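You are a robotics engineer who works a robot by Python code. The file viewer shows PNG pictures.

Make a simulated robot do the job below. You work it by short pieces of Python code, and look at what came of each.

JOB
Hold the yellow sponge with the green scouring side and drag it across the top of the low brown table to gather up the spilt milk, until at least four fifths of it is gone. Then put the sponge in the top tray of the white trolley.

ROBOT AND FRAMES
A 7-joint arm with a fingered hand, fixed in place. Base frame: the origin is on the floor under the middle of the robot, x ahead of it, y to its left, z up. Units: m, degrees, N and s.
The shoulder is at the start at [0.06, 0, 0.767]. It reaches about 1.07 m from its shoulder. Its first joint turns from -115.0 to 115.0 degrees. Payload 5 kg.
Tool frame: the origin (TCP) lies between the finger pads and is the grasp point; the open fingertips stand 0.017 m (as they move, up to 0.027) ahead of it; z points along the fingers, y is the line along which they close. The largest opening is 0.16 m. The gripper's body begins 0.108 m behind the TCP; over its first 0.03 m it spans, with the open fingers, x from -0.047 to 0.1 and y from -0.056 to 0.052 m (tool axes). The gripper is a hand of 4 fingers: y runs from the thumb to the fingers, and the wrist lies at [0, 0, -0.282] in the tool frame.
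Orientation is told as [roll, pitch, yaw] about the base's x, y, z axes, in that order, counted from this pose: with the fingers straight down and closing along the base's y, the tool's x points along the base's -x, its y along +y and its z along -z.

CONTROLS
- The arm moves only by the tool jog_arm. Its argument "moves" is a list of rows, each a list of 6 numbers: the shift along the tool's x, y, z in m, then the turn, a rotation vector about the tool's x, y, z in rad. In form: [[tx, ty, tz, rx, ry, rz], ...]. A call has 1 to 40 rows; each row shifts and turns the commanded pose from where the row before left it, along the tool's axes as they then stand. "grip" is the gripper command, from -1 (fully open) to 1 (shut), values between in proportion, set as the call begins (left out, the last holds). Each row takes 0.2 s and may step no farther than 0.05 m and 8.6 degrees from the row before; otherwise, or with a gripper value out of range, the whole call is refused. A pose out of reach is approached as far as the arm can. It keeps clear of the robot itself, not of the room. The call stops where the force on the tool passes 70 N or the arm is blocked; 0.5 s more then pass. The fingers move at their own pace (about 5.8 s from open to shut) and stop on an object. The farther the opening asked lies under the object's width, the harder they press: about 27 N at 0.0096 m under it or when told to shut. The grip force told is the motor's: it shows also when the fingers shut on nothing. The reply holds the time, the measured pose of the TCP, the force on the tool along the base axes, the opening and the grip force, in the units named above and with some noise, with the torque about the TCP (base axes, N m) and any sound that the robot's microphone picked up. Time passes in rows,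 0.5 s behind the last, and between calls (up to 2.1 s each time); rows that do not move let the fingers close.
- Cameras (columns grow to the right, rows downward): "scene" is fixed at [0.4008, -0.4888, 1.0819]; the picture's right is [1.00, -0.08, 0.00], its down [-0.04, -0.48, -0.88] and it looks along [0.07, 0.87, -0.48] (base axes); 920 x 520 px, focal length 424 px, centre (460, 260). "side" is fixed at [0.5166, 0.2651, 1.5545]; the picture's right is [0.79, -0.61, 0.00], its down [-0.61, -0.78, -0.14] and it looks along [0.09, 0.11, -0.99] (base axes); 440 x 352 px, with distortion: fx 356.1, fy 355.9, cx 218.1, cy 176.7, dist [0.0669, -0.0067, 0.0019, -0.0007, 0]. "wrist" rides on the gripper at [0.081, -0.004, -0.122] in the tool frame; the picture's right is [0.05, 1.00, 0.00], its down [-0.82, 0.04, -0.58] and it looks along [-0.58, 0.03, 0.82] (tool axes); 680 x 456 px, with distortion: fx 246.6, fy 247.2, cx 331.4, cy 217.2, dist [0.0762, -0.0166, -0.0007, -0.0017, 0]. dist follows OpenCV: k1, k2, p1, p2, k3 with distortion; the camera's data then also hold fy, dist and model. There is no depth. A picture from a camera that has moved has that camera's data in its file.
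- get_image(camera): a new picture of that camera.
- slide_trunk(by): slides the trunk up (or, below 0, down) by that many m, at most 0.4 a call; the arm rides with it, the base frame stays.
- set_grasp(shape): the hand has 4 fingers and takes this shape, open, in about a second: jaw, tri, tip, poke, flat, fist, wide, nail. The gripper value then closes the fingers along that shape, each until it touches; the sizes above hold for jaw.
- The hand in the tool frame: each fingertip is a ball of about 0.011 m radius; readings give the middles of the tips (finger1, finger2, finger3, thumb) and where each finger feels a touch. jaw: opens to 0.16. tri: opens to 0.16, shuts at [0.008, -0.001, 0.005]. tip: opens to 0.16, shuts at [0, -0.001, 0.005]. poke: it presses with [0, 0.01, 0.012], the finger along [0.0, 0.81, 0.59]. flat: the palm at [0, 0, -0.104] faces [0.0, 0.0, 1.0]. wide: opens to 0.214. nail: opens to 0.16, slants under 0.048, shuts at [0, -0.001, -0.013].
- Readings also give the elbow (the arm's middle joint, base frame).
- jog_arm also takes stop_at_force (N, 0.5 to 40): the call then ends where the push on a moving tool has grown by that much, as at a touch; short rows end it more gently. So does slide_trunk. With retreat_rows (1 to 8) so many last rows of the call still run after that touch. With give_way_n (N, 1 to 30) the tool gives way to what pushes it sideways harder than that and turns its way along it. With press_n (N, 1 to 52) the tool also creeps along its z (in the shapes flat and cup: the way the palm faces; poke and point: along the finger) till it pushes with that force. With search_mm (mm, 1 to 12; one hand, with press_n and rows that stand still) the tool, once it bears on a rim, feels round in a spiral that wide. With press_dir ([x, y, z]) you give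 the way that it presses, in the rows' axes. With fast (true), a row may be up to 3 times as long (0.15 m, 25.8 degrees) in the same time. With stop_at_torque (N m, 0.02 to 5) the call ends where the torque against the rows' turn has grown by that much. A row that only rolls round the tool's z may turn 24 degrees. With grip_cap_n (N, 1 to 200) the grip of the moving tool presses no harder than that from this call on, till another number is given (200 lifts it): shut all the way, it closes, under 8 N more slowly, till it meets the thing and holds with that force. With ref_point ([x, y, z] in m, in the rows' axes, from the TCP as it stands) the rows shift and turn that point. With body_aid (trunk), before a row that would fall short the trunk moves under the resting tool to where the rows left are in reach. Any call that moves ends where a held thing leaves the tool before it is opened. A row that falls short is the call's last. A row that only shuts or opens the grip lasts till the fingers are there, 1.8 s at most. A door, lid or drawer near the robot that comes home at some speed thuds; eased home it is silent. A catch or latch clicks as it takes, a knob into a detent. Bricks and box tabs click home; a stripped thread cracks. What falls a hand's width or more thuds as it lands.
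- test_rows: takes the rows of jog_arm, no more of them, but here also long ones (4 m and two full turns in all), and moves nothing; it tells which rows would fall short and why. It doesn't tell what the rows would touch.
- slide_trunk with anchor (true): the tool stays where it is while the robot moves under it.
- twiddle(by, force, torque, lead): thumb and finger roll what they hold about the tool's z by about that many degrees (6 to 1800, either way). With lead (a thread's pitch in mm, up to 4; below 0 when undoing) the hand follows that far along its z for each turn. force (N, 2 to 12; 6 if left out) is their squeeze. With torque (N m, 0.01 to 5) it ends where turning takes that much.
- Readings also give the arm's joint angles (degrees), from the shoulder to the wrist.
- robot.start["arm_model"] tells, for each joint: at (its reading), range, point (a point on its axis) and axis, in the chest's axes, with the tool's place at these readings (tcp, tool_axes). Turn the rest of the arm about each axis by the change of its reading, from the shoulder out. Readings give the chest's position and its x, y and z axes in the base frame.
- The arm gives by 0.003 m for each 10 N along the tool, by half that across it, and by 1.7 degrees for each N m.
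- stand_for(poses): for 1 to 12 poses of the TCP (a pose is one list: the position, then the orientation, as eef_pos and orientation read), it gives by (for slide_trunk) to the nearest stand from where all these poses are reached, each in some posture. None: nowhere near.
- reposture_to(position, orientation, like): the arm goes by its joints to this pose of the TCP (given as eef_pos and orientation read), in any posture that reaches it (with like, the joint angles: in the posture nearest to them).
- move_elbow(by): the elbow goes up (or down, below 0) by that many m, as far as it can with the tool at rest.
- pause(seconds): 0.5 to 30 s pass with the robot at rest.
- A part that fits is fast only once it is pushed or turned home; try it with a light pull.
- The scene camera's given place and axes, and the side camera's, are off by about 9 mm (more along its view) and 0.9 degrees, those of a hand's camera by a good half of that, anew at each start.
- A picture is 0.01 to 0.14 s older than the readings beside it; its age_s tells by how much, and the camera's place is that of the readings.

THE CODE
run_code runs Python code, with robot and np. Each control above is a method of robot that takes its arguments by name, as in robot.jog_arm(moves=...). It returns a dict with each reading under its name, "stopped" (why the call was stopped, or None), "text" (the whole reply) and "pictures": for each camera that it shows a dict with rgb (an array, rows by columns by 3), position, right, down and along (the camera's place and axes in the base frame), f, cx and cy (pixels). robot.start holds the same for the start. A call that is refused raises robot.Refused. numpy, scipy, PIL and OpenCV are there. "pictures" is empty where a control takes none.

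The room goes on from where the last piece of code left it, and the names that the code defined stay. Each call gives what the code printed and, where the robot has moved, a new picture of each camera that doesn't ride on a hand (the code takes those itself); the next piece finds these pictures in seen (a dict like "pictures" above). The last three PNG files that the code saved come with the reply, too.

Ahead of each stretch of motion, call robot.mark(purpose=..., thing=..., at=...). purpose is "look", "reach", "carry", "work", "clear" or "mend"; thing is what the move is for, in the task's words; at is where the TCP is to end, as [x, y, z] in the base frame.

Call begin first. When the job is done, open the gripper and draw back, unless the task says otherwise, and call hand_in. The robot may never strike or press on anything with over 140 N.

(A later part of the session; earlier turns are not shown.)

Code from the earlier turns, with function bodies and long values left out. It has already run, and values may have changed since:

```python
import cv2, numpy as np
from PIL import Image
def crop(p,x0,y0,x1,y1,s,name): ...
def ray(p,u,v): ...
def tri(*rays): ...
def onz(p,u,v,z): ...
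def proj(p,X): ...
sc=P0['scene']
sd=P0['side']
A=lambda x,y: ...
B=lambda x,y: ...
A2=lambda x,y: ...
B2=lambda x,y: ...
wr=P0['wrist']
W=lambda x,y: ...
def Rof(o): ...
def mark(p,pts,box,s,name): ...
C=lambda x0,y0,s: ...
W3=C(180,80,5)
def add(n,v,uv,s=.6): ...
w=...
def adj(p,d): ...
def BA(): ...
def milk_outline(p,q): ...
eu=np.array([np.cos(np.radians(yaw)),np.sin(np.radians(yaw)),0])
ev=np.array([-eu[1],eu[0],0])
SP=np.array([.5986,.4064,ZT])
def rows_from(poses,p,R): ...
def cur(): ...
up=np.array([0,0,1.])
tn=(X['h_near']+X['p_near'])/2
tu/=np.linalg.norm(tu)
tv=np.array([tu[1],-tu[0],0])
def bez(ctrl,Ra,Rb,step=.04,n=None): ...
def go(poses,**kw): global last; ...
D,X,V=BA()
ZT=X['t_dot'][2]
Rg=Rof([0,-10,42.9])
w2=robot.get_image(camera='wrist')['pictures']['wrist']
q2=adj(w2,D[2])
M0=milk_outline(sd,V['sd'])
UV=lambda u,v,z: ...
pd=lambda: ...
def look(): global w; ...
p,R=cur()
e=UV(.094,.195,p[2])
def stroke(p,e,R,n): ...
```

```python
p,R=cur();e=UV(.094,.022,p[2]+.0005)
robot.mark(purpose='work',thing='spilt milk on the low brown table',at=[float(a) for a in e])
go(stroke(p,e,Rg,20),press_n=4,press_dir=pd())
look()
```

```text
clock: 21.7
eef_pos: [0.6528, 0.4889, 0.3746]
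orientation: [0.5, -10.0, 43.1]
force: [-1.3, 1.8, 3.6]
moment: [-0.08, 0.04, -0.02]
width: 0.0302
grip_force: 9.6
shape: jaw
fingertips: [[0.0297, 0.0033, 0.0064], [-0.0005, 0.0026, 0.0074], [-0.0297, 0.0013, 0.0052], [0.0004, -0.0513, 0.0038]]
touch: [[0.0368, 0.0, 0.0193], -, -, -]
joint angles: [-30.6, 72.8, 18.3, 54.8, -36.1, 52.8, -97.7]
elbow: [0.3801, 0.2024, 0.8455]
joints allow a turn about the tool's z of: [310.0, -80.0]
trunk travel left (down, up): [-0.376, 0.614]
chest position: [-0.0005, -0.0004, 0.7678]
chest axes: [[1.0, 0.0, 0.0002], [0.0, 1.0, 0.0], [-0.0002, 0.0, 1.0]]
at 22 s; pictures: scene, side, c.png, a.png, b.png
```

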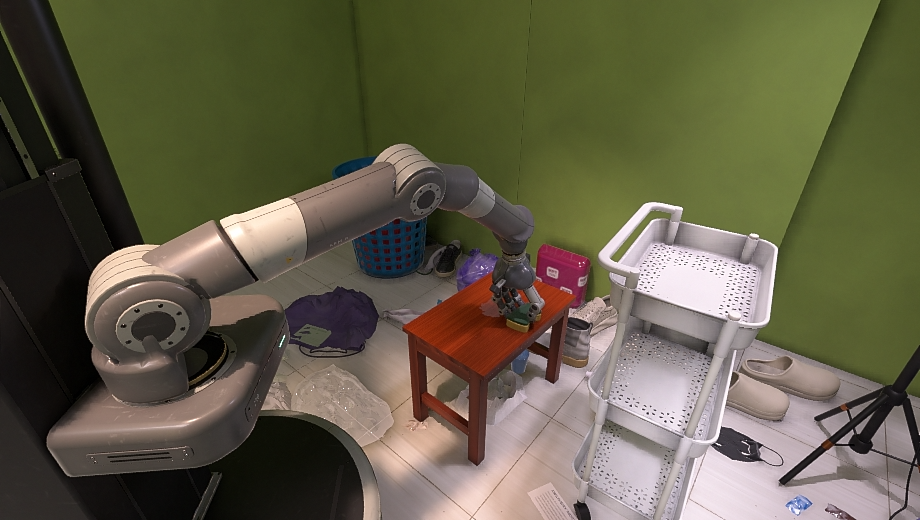

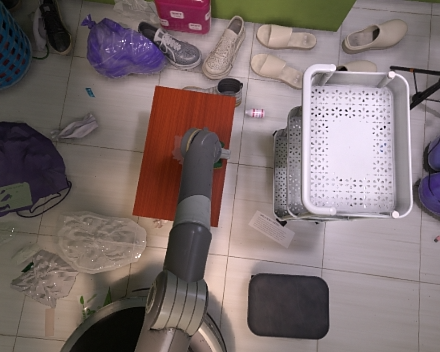

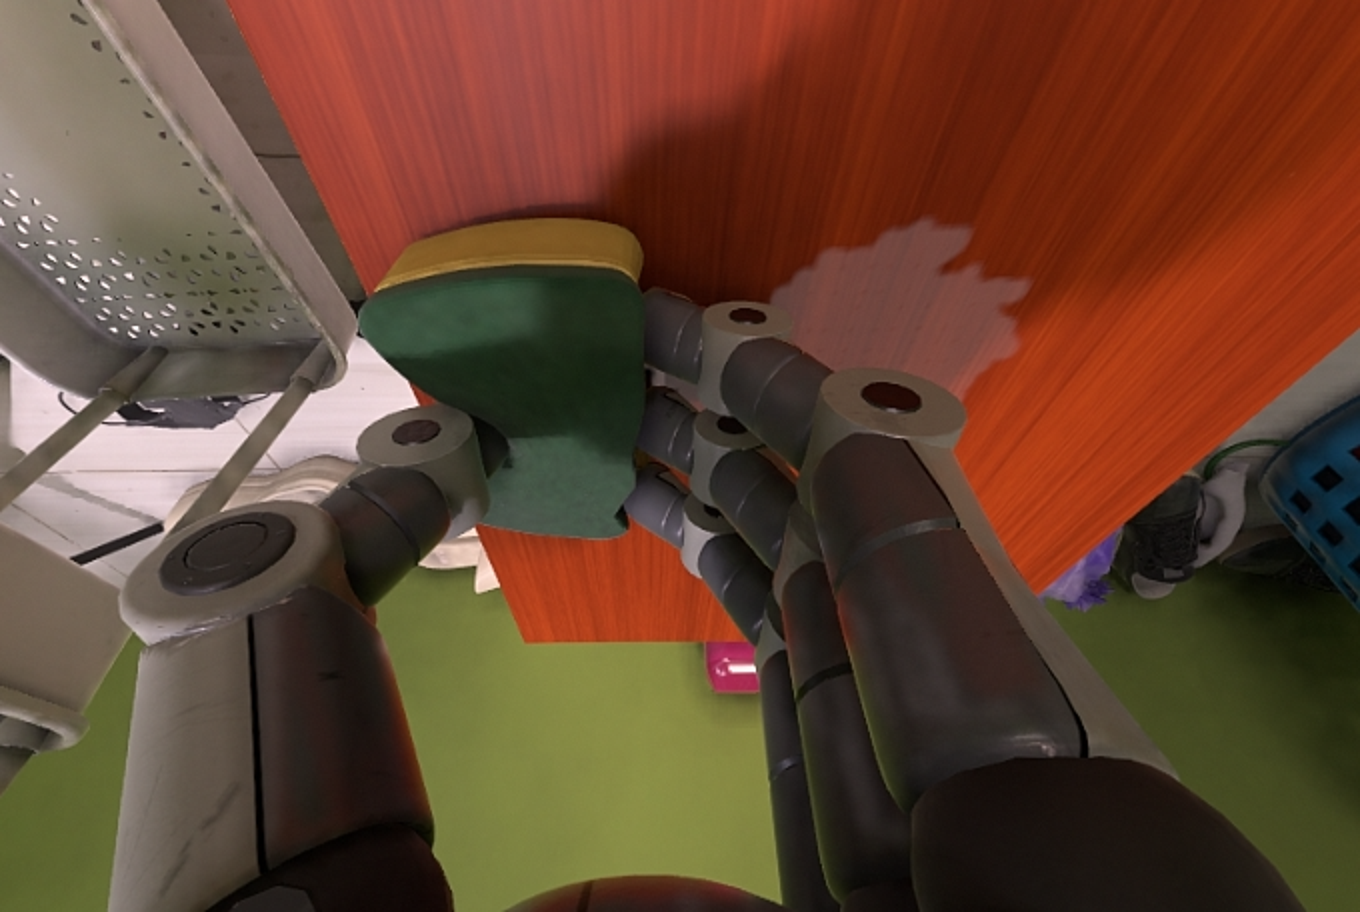

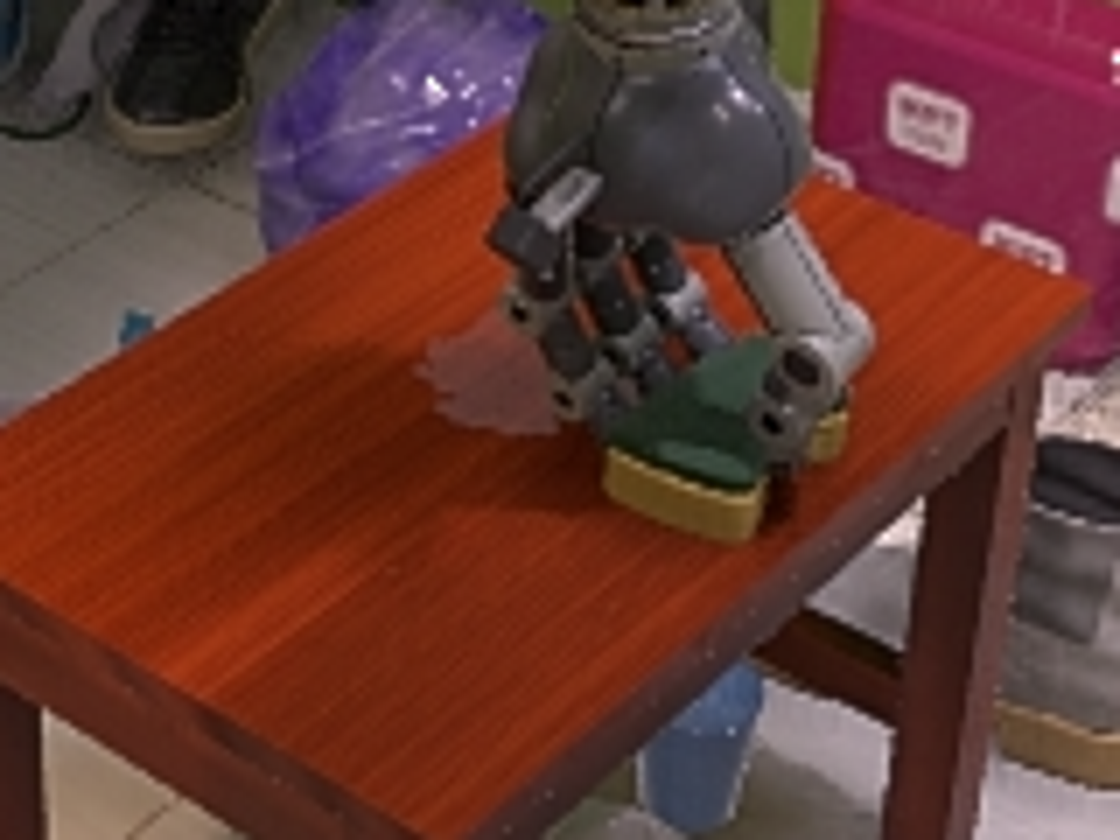

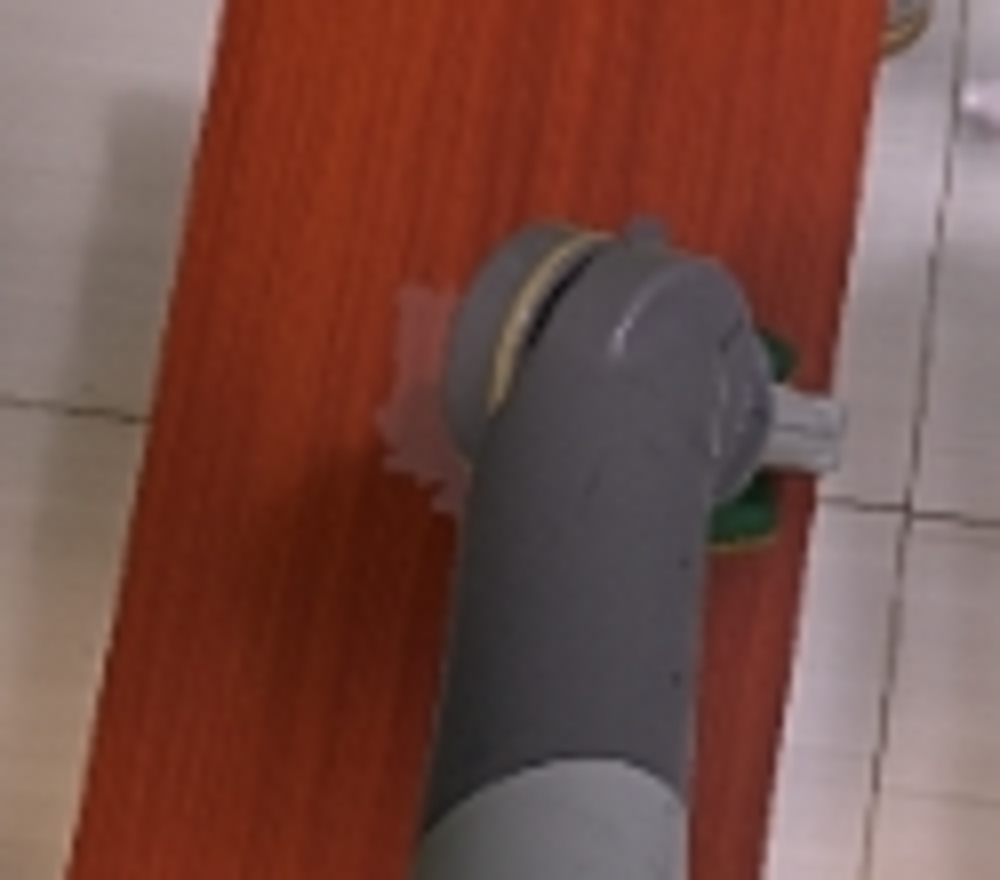

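```python
def ortho(img,q,u0=.02,u1=.17,v0=0,v1=.18,res=.001):
    us=np.arange(u1,u0,-res);vs=np.arange(v1,v0,-res);U,Vv=np.meshgrid(us,vs,indexing='ij')
    P=SP+U.reshape(-1,1)*eu+Vv.reshape(-1,1)*ev
    uv=proj(q,P).reshape(*U.shape,2).astype(np.float32)
    return cv2.remap(np.asarray(img).astype(np.uint8),uv[...,0],uv[...,1],cv2.INTER_CUBIC)
def patch(img,q,u,v,r=.006): return ortho(img,q,u-r,u+r,v-r,v+r).reshape(-1,3).mean(0).round(1)
hist={'start':{'scene':sc,'side':sd,'wrist':wr}}
def snap(name):
    hist[name]={c:robot.get_image(camera=c)['pictures'][c] for c in('scene','side','wrist')}
def report(names):
    rows=[]
    for c,i in(('scene',0),('side',1),('wrist',2)):
        r=[]
        for n in names:
            p=hist[n][c];q=adj(p,D[i]);r.append(ortho(p['rgb'],q))
            print(c,n,'film',patch(p['rgb'],q,.088,.119,.005),patch(p['rgb'],q,.07,.1),'bare',patch(p['rgb'],q,.088,.158),patch(p['rgb'],q,.03,.119))
        rows.append(np.hstack(r))
    im=np.vstack(rows);Image.fromarray(im).resize((im.shape[1]*2,im.shape[0]*2),Image.BICUBIC).save('o.png')
snap('p2');report(['start','p2'])
```

```text
scene start film [148.8 134.4 142.7] [152.7 138.2 148. ] bare [139.1  45.6  15.2] [135.9  45.6  16.8]
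scene p2 film [106.5  57.6  50.1] [92.6 54.6 49.8] bare [134.2  43.   14.7] [92.4 28.   6.5]
side start film [142.8 127.7 137.2] [142.8 129.6 139.3] bare [119.9  42.7  23.6] [117.3  43.6  26.7]
side p2 film [92.2 55.4 50.3] [72.6 53.  48.7] bare [116.5  41.2  22.8] [75.8 24.5  9.5]
wrist start film [183.7 160.8 166. ] [182.9 162.2 167.8] bare [157.3  53.9  27.8] [155.4  56.4  34.9]
wrist p2 film [130.2  76.2  66.8] [118.7  72.8  65.2] bare [164.7  54.   19.9] [114.2  35.7   9.6]
at 22 s; pictures: o.png
```

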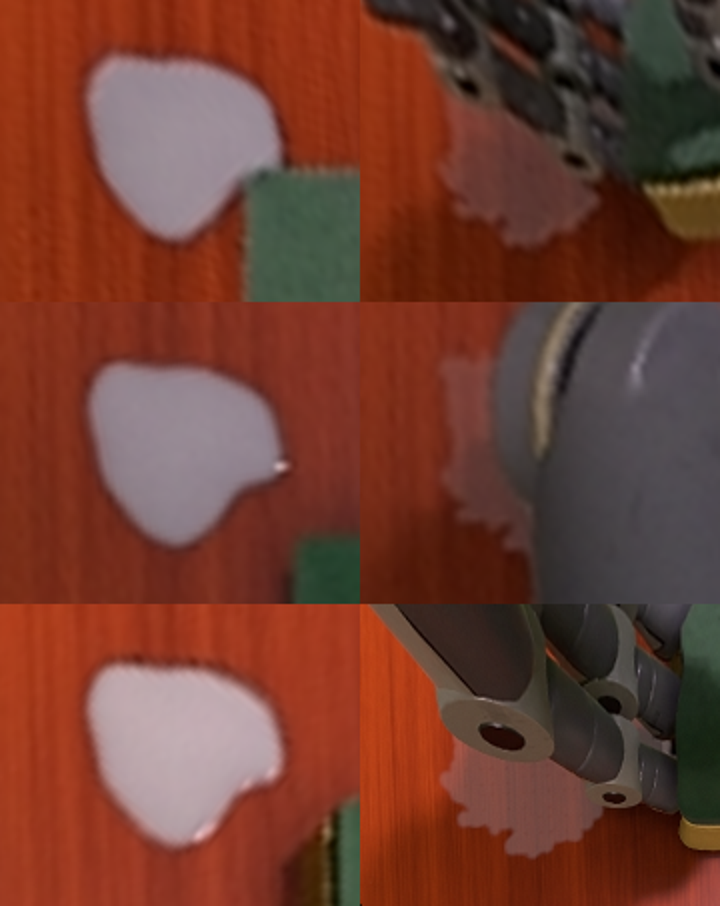

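```python
p,R=cur();e=UV(.094,.2,p[2])
Rw=Rof([0,-8.5,42.9])
robot.mark(purpose='work',thing='spilt milk on the low brown table',at=[float(a) for a in e])
go(stroke(p,e,Rw,20),press_n=5,press_dir=[float(a) for a in Rw.T@-up])
look();snap('p3');report(['start','p2','p3'])
```

```text
clock: 26.1
eef_pos: [0.5356, 0.6155, 0.3731]
orientation: [-0.5, -8.7, 42.7]
force: [1.6, -2.8, 5.2]
moment: [-0.18, -0.12, 0.0]
width: 0.0304
grip_force: 10.6
shape: jaw
fingertips: [[0.0299, 0.0016, 0.0059], [0.0001, 0.0016, 0.0062], [-0.0297, 0.0013, 0.0052], [0.0005, -0.0516, 0.0038]]
touch: [[0.0368, -0.0016, 0.0177], -, -, -]
joint angles: [-46.7, 75.7, 15.7, 47.8, -37.8, 58.7, -85.6]
elbow: [0.3156, 0.2864, 0.8268]
joints allow a turn about the tool's z of: [290.0, -90.0]
trunk travel left (down, up): [-0.376, 0.614]
chest position: [-0.0005, -0.0004, 0.7678]
chest axes: [[1.0, -0.0001, 0.0002], [0.0001, 1.0, 0.0], [-0.0002, 0.0, 1.0]]
scene start film [148.8 134.4 142.7] [152.7 138.2 148. ] bare [139.1  45.6  15.2] [135.9  45.6  16.8]
scene p2 film [106.5  57.6  50.1] [92.6 54.6 49.8] bare [134.2  43.   14.7] [92.4 28.   6.5]
scene p3 film [101.1  50.   40.9] [107.6  50.1  39.7] bare [126.9 100.5  58.9] [113.1  38.   14.2]
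side start film [142.8 127.7 137.2] [142.8 129.6 139.3] bare [119.9  42.7  23.6] [117.3  43.6  26.7]
side p2 film [92.2 55.4 50.3] [72.6 53.  48.7] bare [116.5  41.2  22.8] [75.8 24.5  9.5]
side p3 film [91.8 49.8 44.6] [94.7 49.3 43.5] bare [40.2 38.6 31.2] [98.8 37.5 23.7]
wrist start film [183.7 160.8 166. ] [182.9 162.2 167.8] bare [157.3  53.9  27.8] [155.4  56.4  34.9]
wrist p2 film [130.2  76.2  66.8] [118.7  72.8  65.2] bare [164.7  54.   19.9] [114.2  35.7   9.6]
wrist p3 film [44.6 63.9 47.6] [129.9  66.6  58.3] bare [31.3 43.8 28.9] [139.3  60.1  49.4]
at 26 s; pictures: scene, side, a.png, b.png, o.png
```

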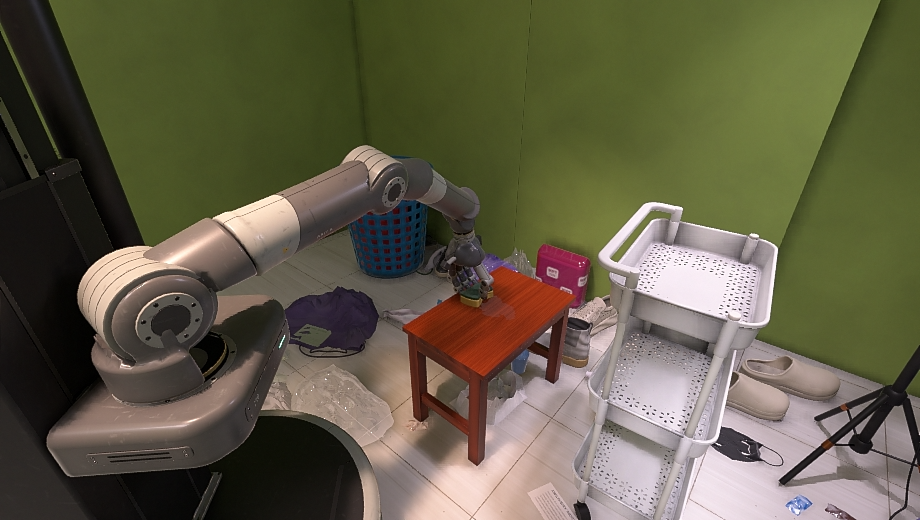

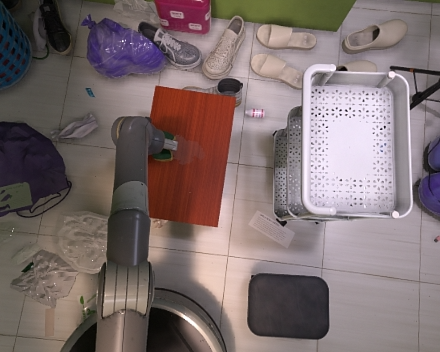

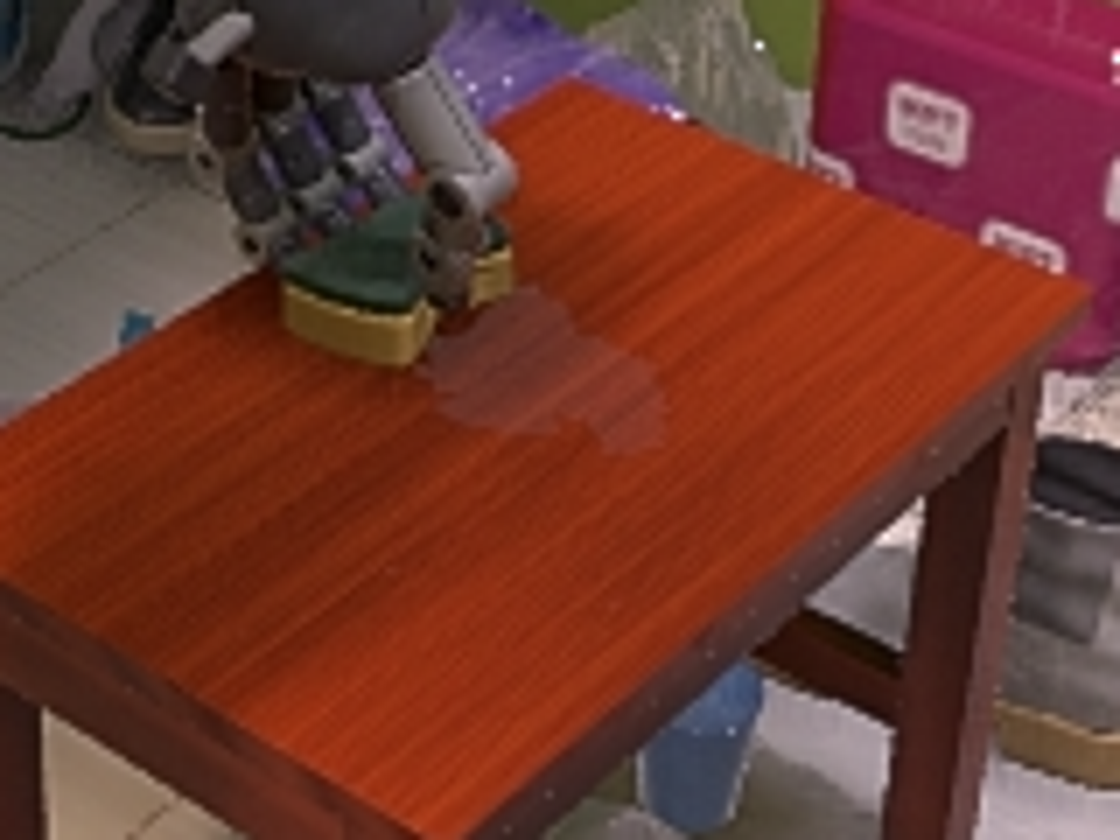

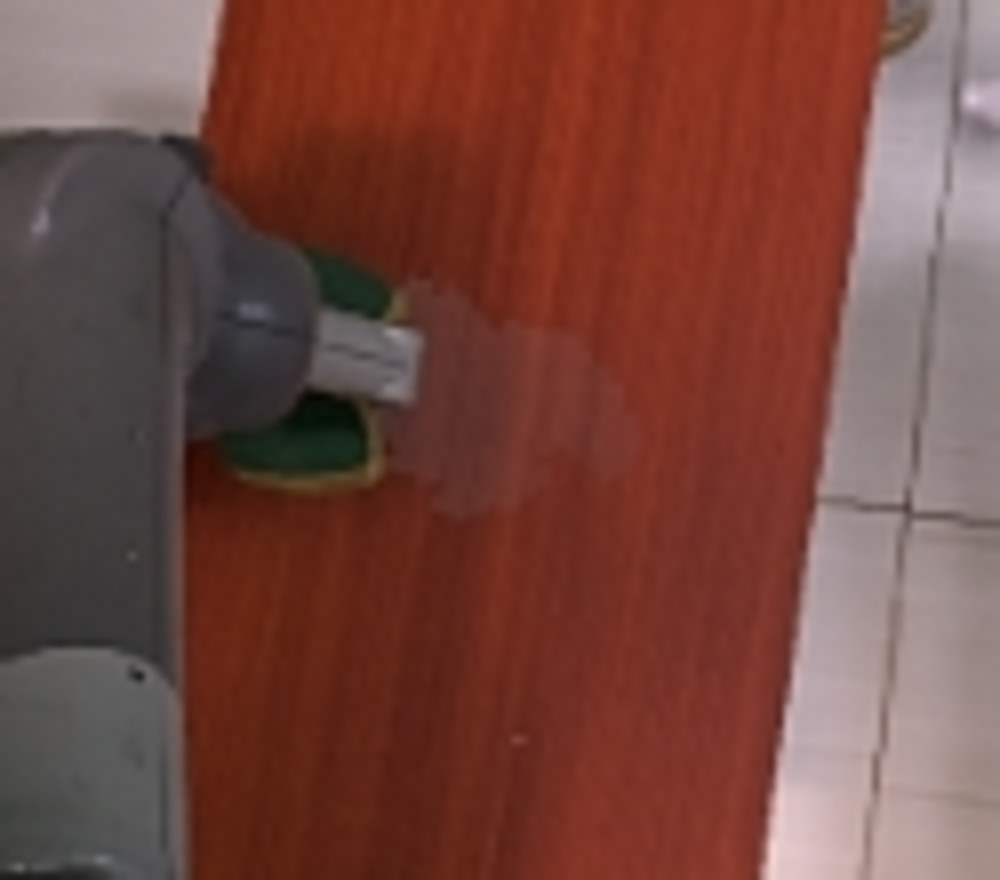

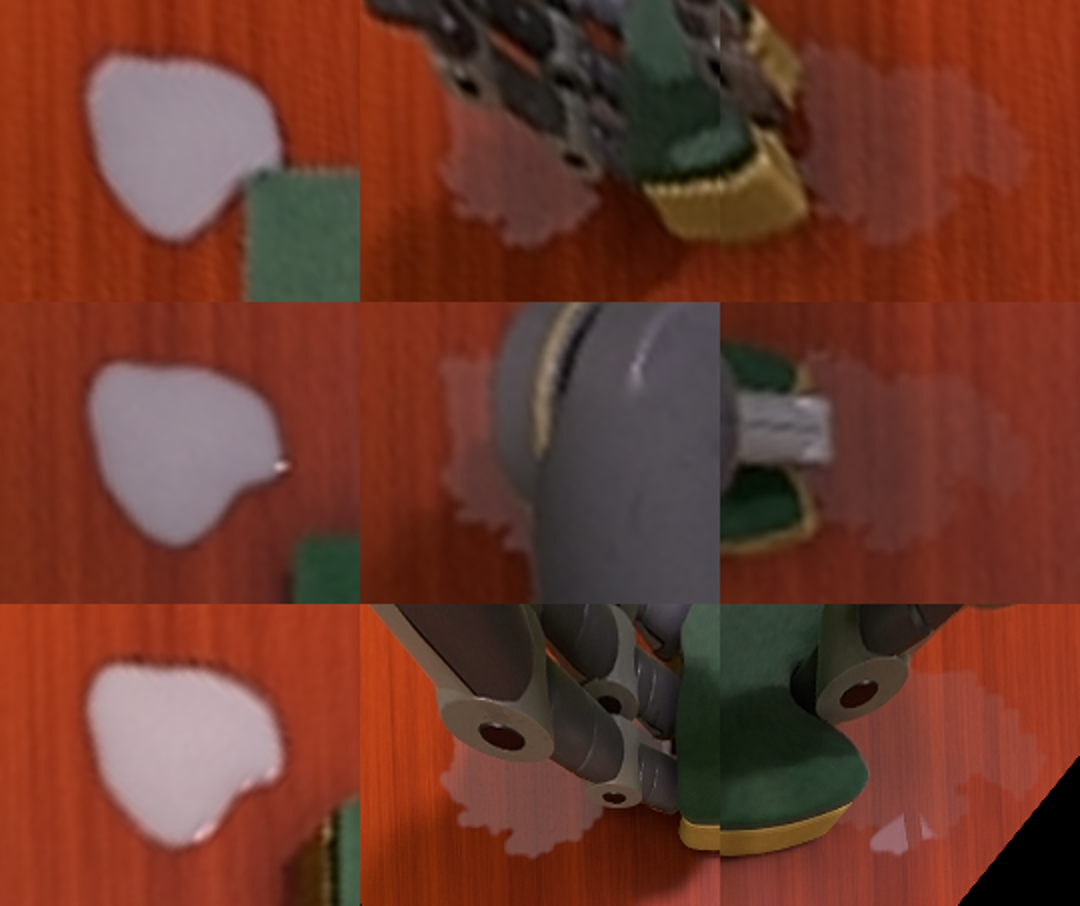

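```python
p,R=cur();e=UV(.094,.022,p[2]+.0005)
robot.mark(purpose='work',thing='spilt milk on the low brown table',at=[float(a) for a in e])
go(stroke(p,e,Rw,20),press_n=5,press_dir=[float(a) for a in Rw.T@-up])
look();snap('p4');report(['p2','p3','p4']);crop(w,0,0,680,456,2,'c.png')
```

```text
clock: 30.5
eef_pos: [0.6509, 0.4898, 0.3733]
orientation: [0.5, -8.5, 43.0]
force: [-1.6, 2.5, 5.0]
moment: [-0.03, -0.08, 0.01]
width: 0.0301
grip_force: 9.8
shape: jaw
fingertips: [[0.0304, 0.0017, 0.0068], [-0.0004, 0.0029, 0.007], [-0.0297, 0.0013, 0.0052], [0.0004, -0.0509, 0.004]]
touch: [[0.037, -0.0008, 0.0188], -, -, -]
joint angles: [-31.2, 73.8, 18.1, 52.3, -36.1, 56.0, -99.5]
elbow: [0.3767, 0.2106, 0.8392]
joints allow a turn about the tool's z of: [310.0, -80.0]
trunk travel left (down, up): [-0.376, 0.614]
chest position: [-0.0005, -0.0004, 0.7678]
chest axes: [[1.0, 0.0, 0.0002], [0.0, 1.0, 0.0], [-0.0002, 0.0, 1.0]]
scene p2 film [106.5  57.6  50.1] [92.6 54.6 49.8] bare [134.2  43.   14.7] [92.4 28.   6.5]
scene p3 film [101.1  50.   40.9] [107.6  50.1  39.7] bare [126.9 100.5  58.9] [113.1  38.   14.2]
scene p4 film [100.6  42.3  28.7] [85.2 37.6 27.9] bare [134.3  43.7  14.6] [92.  27.9  6.2]
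side p2 film [92.2 55.4 50.3] [72.6 53.  48.7] bare [116.5  41.2  22.8] [75.8 24.5  9.5]
side p3 film [91.8 49.8 44.6] [94.7 49.3 43.5] bare [40.2 38.6 31.2] [98.8 37.5 23.7]
side p4 film [84.2 38.9 30.1] [66.3 39.8 34.9] bare [115.1  41.   22.5] [75.2 24.1  9.7]
wrist p2 film [130.2  76.2  66.8] [118.7  72.8  65.2] bare [164.7  54.   19.9] [114.2  35.7   9.6]
wrist p3 film [44.6 63.9 47.6] [129.9  66.6  58.3] bare [31.3 43.8 28.9] [139.3  60.1  49.4]
wrist p4 film [103.5  49.3  36.3] [93.4 42.7 32.5] bare [147.8  47.7  16.6] [101.8  30.9   7.5]
at 30 s; pictures: scene, side, b.png, o.png, c.png
```

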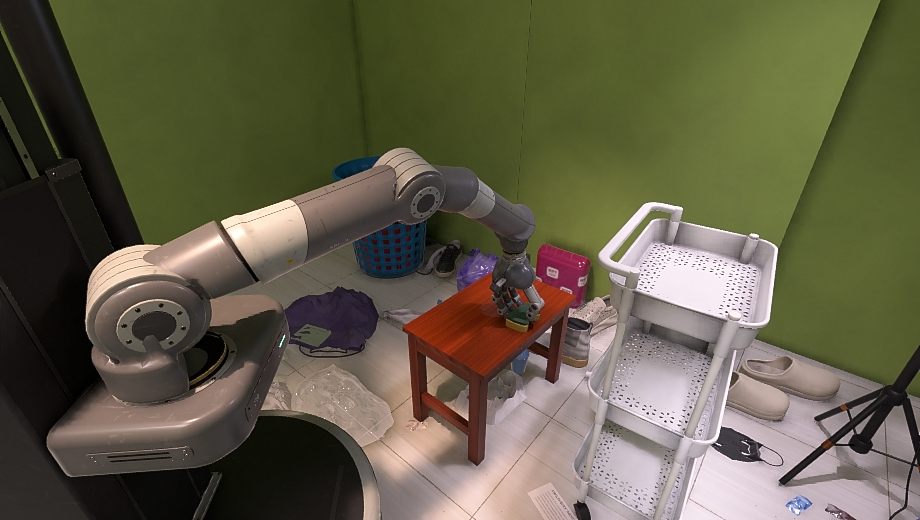

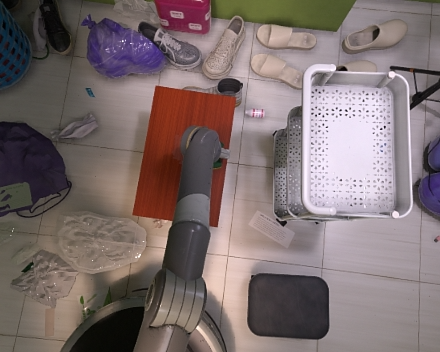

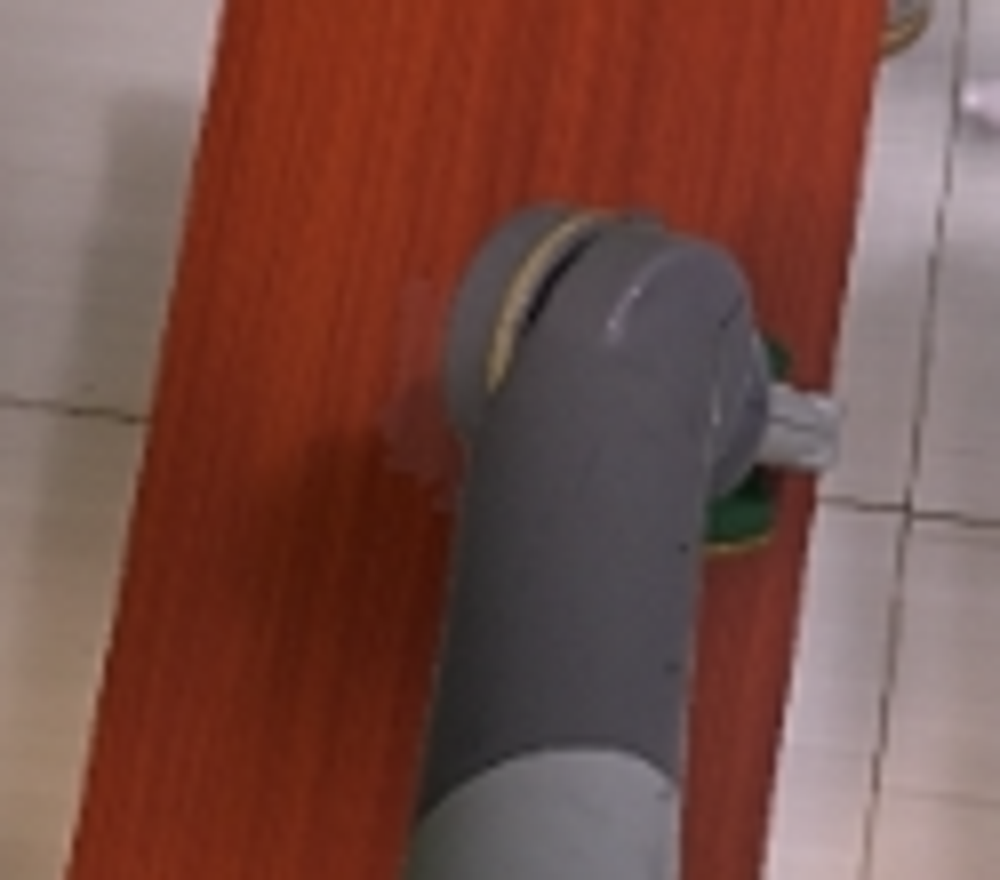

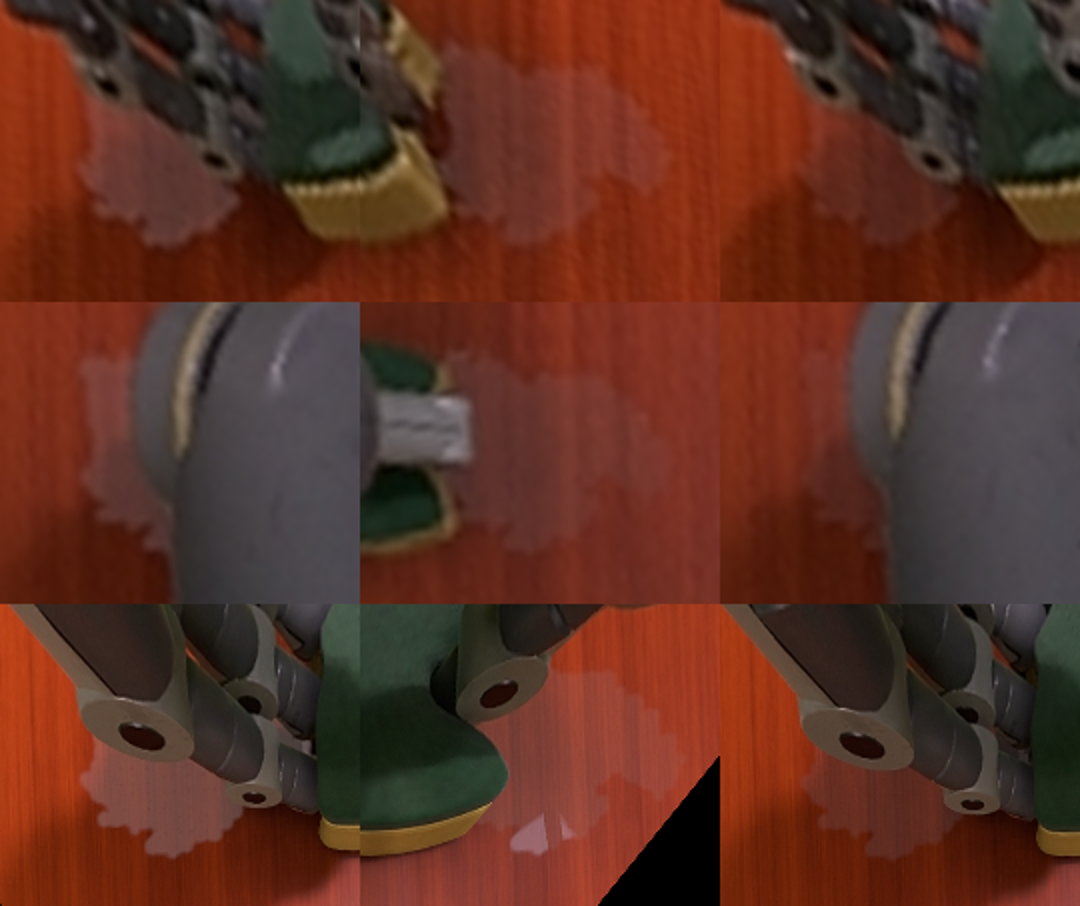

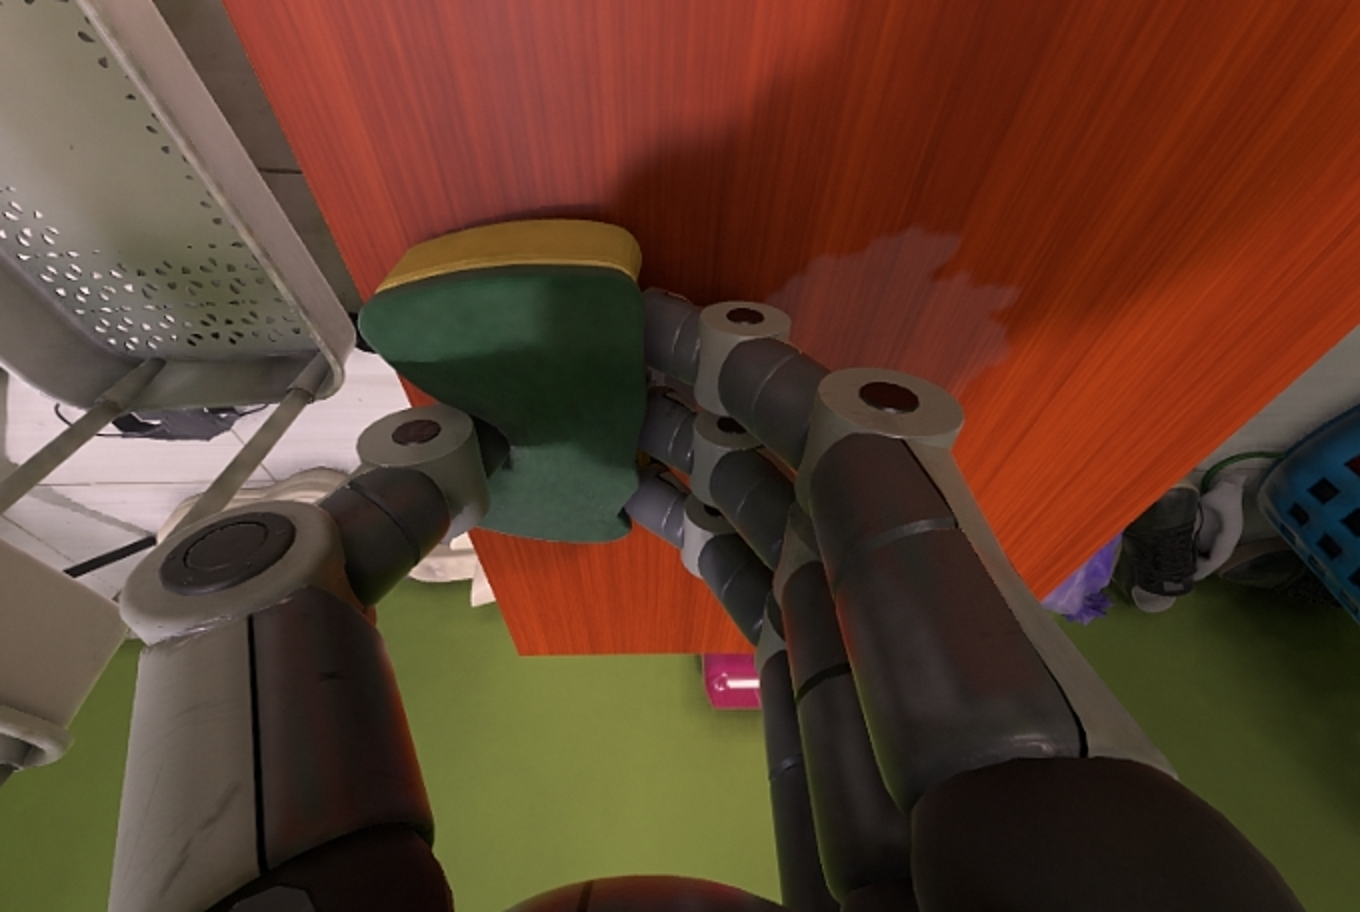

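```python
last=robot.pause(seconds=3);print(last['text'])
snap('p4b');report(['p4','p4b']);crop(hist['p4b']['wrist'],0,0,680,456,2,'c.png')
```

```text
clock: 33.5
eef_pos: [0.6509, 0.4898, 0.3733]
orientation: [0.5, -8.4, 43.0]
force: [-2.6, 1.9, 5.6]
mean force: [-2.01, 2.19, 4.81]
moment: [-0.05, -0.07, -0.01]
width: 0.0301
grip_force: 9.5
shape: jaw
fingertips: [[0.0304, 0.0017, 0.0068], [-0.0004, 0.0029, 0.007], [-0.0297, 0.0013, 0.0052], [0.0004, -0.0509, 0.004]]
touch: [[0.0363, 0.0005, 0.0188], -, -, -]
joint angles: [-31.2, 73.8, 18.1, 52.3, -36.2, 56.0, -99.5]
elbow: [0.3767, 0.2106, 0.8392]
trunk travel left (down, up): [-0.376, 0.614]
chest position: [-0.0006, -0.0003, 0.7678]
chest axes: [[1.0, 0.0, 0.0003], [0.0, 1.0, -0.0001], [-0.0003, 0.0001, 1.0]]
scene p4 film [100.6  42.3  28.7] [85.2 37.6 27.9] bare [134.3  43.7  14.6] [92.  27.9  6.2]
scene p4b film [100.3  39.3  24.3] [83.3 33.3 21.8] bare [134.5  43.8  14.8] [91.1 27.5  5.4]
side p4 film [84.2 38.9 30.1] [66.3 39.8 34.9] bare [115.1  41.   22.5] [75.2 24.1  9.7]
side p4b film [84.9 35.9 25.2] [66.9 35.  28.8] bare [115.5  41.1  23. ] [75.4 23.9  8.5]
wrist p4 film [103.5  49.3  36.3] [93.4 42.7 32.5] bare [147.8  47.7  16.6] [101.8  30.9   7.5]
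wrist p4b film [105.9  47.6  32.6] [94.8 39.2 27.5] bare [153.3  49.7  17.6] [105.8  32.4   8. ]
at 34 s; pictures: scene, side, o.png, c.png
```

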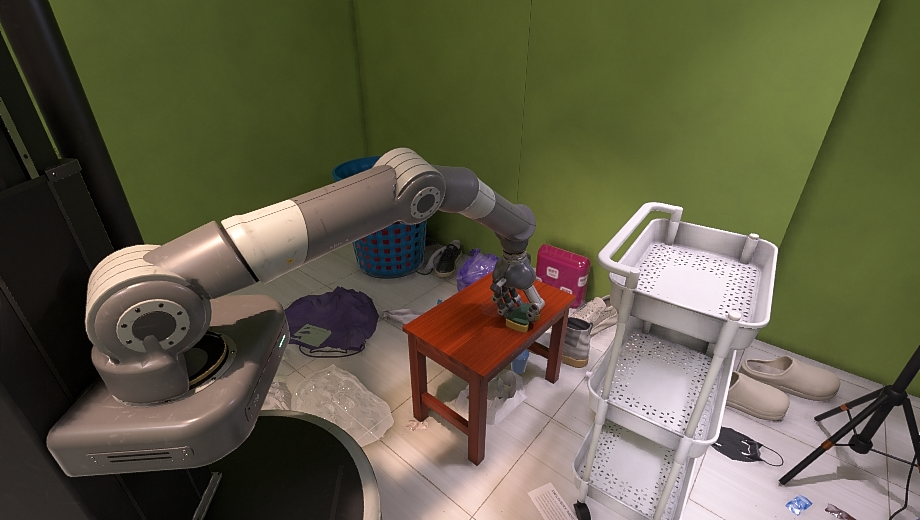

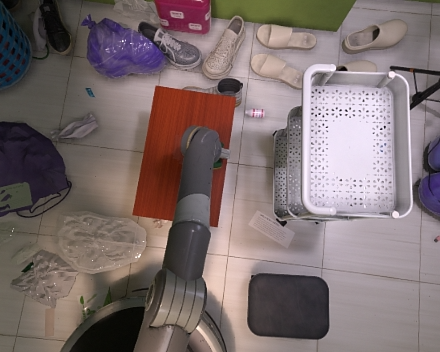

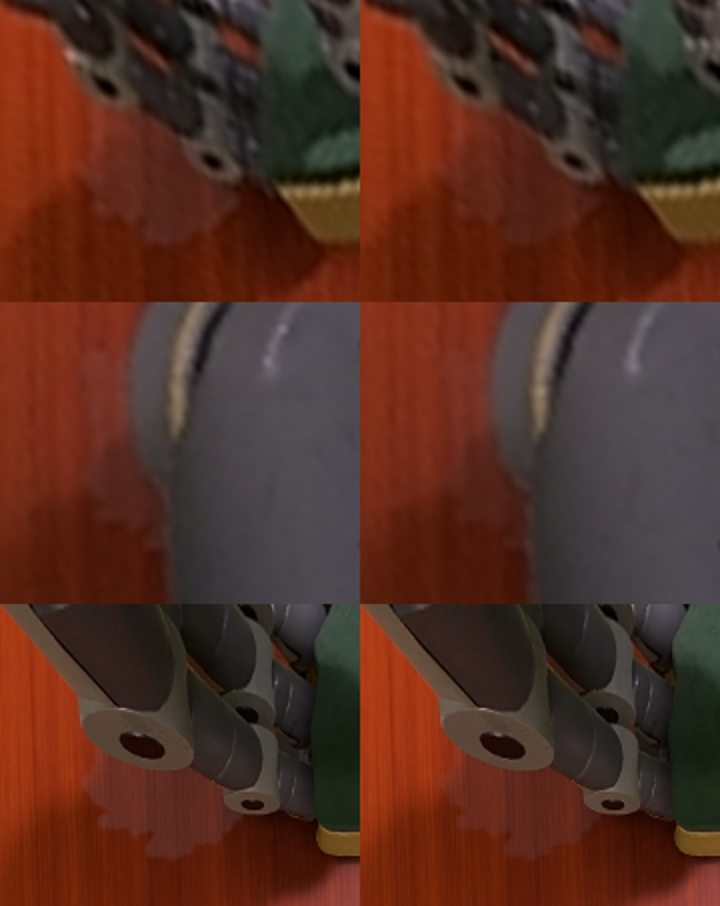

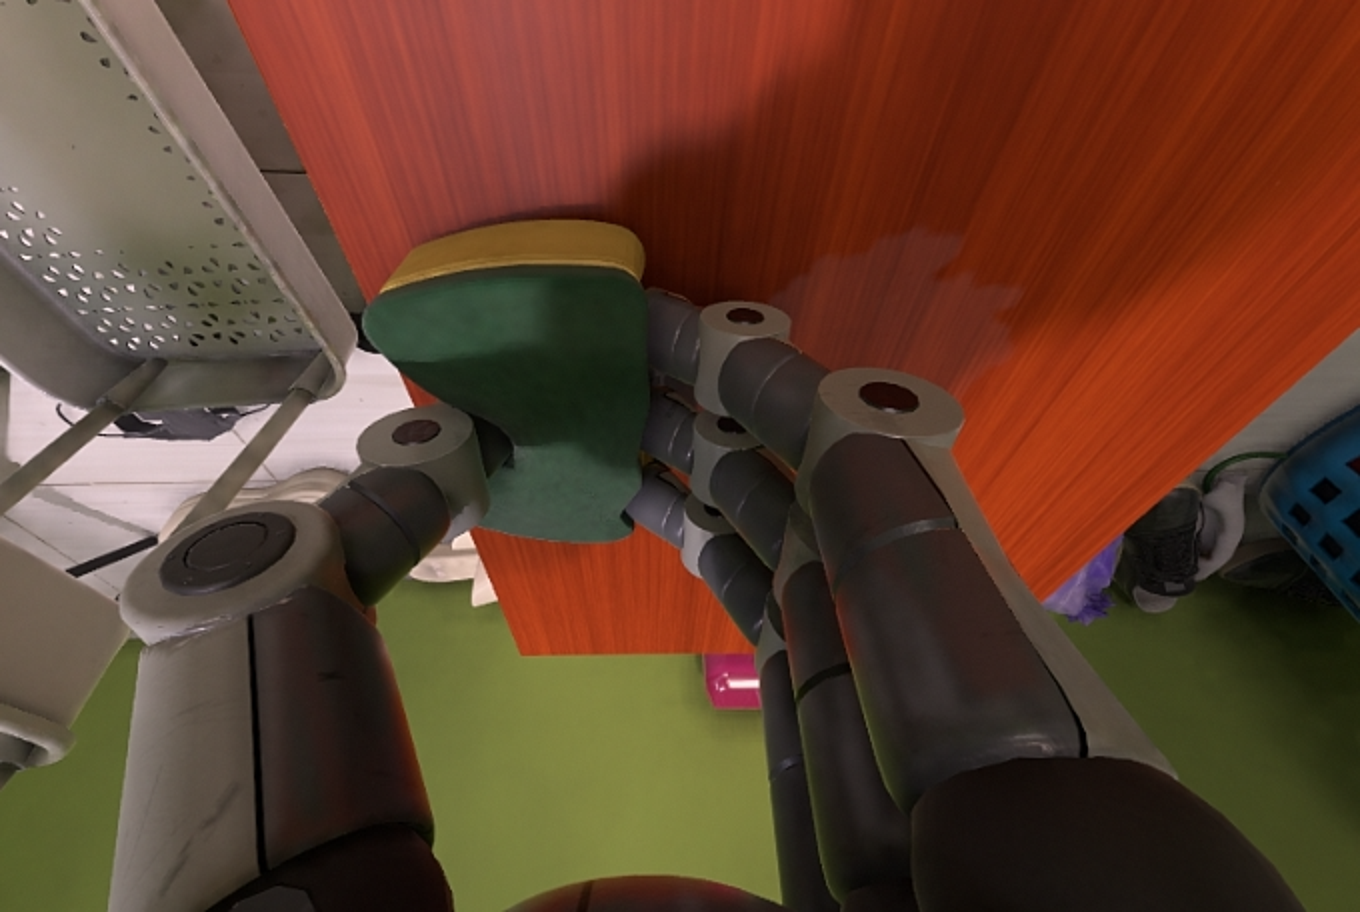

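```python
p,R=cur()
robot.mark(purpose='carry',thing='yellow sponge to the top tray of the white trolley',at=[float(a) for a in p+up*.19])
last=robot.slide_trunk(by=.19);print(last['text'])
look()
p,R=cur()
for yw in(20,30,40):
  for T,ln in[((.862,.185),14),((.862,.185),16),((.855,.18),13)]:
    Rp=Rof([0,-ln,yw]);t=np.array([*T,.647]);h=t-Rp[:,2]*.125
    def tvv(x): 
        q=t+Rp@np.array(x);return [round(float(a),3) for a in((q-tn)@tu,(q-tn)@tv,q[2])]
    print(yw,T,ln,robot.test_rows(moves=rows_from([(np.array([.66,.45,.76]),R),(h,Rp),(t,Rp)],p,R))['text'].split('\n')[0][:120])
    print('   sponge',[tvv([a,b,.024-a*.17]) for a in(-.05,.05) for b in(-.005,-.07)],'cam',tvv([.1,0,-.108]),'fing',tvv([.04,.08,-.05]),tvv([-.04,.08,-.05]),'thumb',tvv([0.015,-.1,-.03]))
```

```text
clock: 36.6
eef_pos: [0.6523, 0.4876, 0.5601]
orientation: [0.5, -8.4, 43.0]
force: [-0.7, -0.4, 0.8]
moment: [-0.01, -0.01, 0.0]
width: 0.0334
grip_force: 4.7
shape: jaw
fingertips: [[0.0297, 0.004, 0.0068], [0.0, 0.0045, 0.0065], [-0.0304, 0.0025, 0.0068], [-0.0003, -0.0553, 0.0045]]
joint angles: [-31.3, 74.3, 17.8, 51.9, -35.9, 56.0, -99.7]
elbow: [0.3802, 0.2089, 1.0276]
trunk travel left (down, up): [-0.566, 0.424]
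chest position: [-0.0012, 0.0011, 0.9579]
chest axes: [[1.0, 0.0, -0.0001], [0.0, 1.0, -0.0002], [0.0001, 0.0002, 1.0]]
20 (0.862, 0.185) 14 every row is in reach
   sponge [[0.149, -0.007, 0.628], [0.117, 0.049, 0.628], [0.062, -0.058, 0.62], [0.029, -0.002, 0.62]] cam [-0.004, -0.102, 0.728] fing [0.099, -0.135, 0.686] [0.166, -0.096, 0.705] thumb [0.034, 0.036, 0.672]
20 (0.862, 0.185) 16 every row is in reach
   sponge [[0.15, -0.007, 0.63], [0.117, 0.049, 0.63], [0.062, -0.058, 0.618], [0.03, -0.001, 0.618]] cam [-0.006, -0.103, 0.723] fing [0.098, -0.135, 0.684] [0.164, -0.097, 0.706] thumb [0.033, 0.035, 0.672]
20 (0.855, 0.18) 13 every row is in reach
   sponge [[0.14, -0.01, 0.627], [0.108, 0.047, 0.627], [0.053, -0.06, 0.621], [0.02, -0.004, 0.621]] cam [-0.011, -0.103, 0.73] fing [0.091, -0.136, 0.687] [0.158, -0.097, 0.705] thumb [0.026, 0.034, 0.673]
30 (0.862, 0.185) 14 every row is in reach
   sponge [[0.154, -0.016, 0.628], [0.132, 0.045, 0.628], [0.059, -0.051, 0.62], [0.037, 0.01, 0.62]] cam [-0.013, -0.082, 0.728] fing [0.082, -0.133, 0.686] [0.155, -0.106, 0.705] thumb [0.048, 0.047, 0.672]
30 (0.862, 0.185) 16 every row is in reach
   sponge [[0.155, -0.016, 0.63], [0.132, 0.045, 0.63], [0.06, -0.05, 0.618], [0.038, 0.011, 0.618]] cam [-0.016, -0.083, 0.723] fing [0.081, -0.133, 0.684] [0.153, -0.107, 0.706] thumb [0.047, 0.046, 0.672]
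30 (0.855, 0.18) 13 every row is in reach
   sponge [[0.145, -0.018, 0.627], [0.123, 0.043, 0.627], [0.05, -0.053, 0.621], [0.028, 0.008, 0.621]] cam [-0.02, -0.084, 0.73] fing [0.075, -0.134, 0.687] [0.148, -0.108, 0.705] thumb [0.04, 0.045, 0.673]
40 (0.862, 0.185) 14 every row is in reach
   sponge [[0.157, -0.025, 0.628], [0.146, 0.039, 0.628], [0.058, -0.043, 0.62], [0.046, 0.021, 0.62]] cam [-0.019, -0.061, 0.728] fing [0.067, -0.128, 0.686] [0.143, -0.114, 0.705] thumb [0.064, 0.055, 0.672]
40 (0.862, 0.185) 16 every row is in reach
   sponge [[0.158, -0.025, 0.63], [0.147, 0.039, 0.63], [0.059, -0.043, 0.618], [0.047, 0.021, 0.618]] cam [-0.021, -0.062, 0.723] fing [0.065, -0.128, 0.684] [0.141, -0.114, 0.706] thumb [0.063, 0.055, 0.672]
40 (0.855, 0.18) 13 every row is in reach
   sponge [[0.149, -0.027, 0.627], [0.137, 0.037, 0.627], [0.049, -0.045, 0.621], [0.038, 0.019, 0.621]] cam [-0.025, -0.063, 0.73] fing [0.059, -0.13, 0.687] [0.136, -0.116, 0.705] thumb [0.056, 0.053, 0.673]
at 37 s; pictures: scene, side, c.png, a.png, b.png
```

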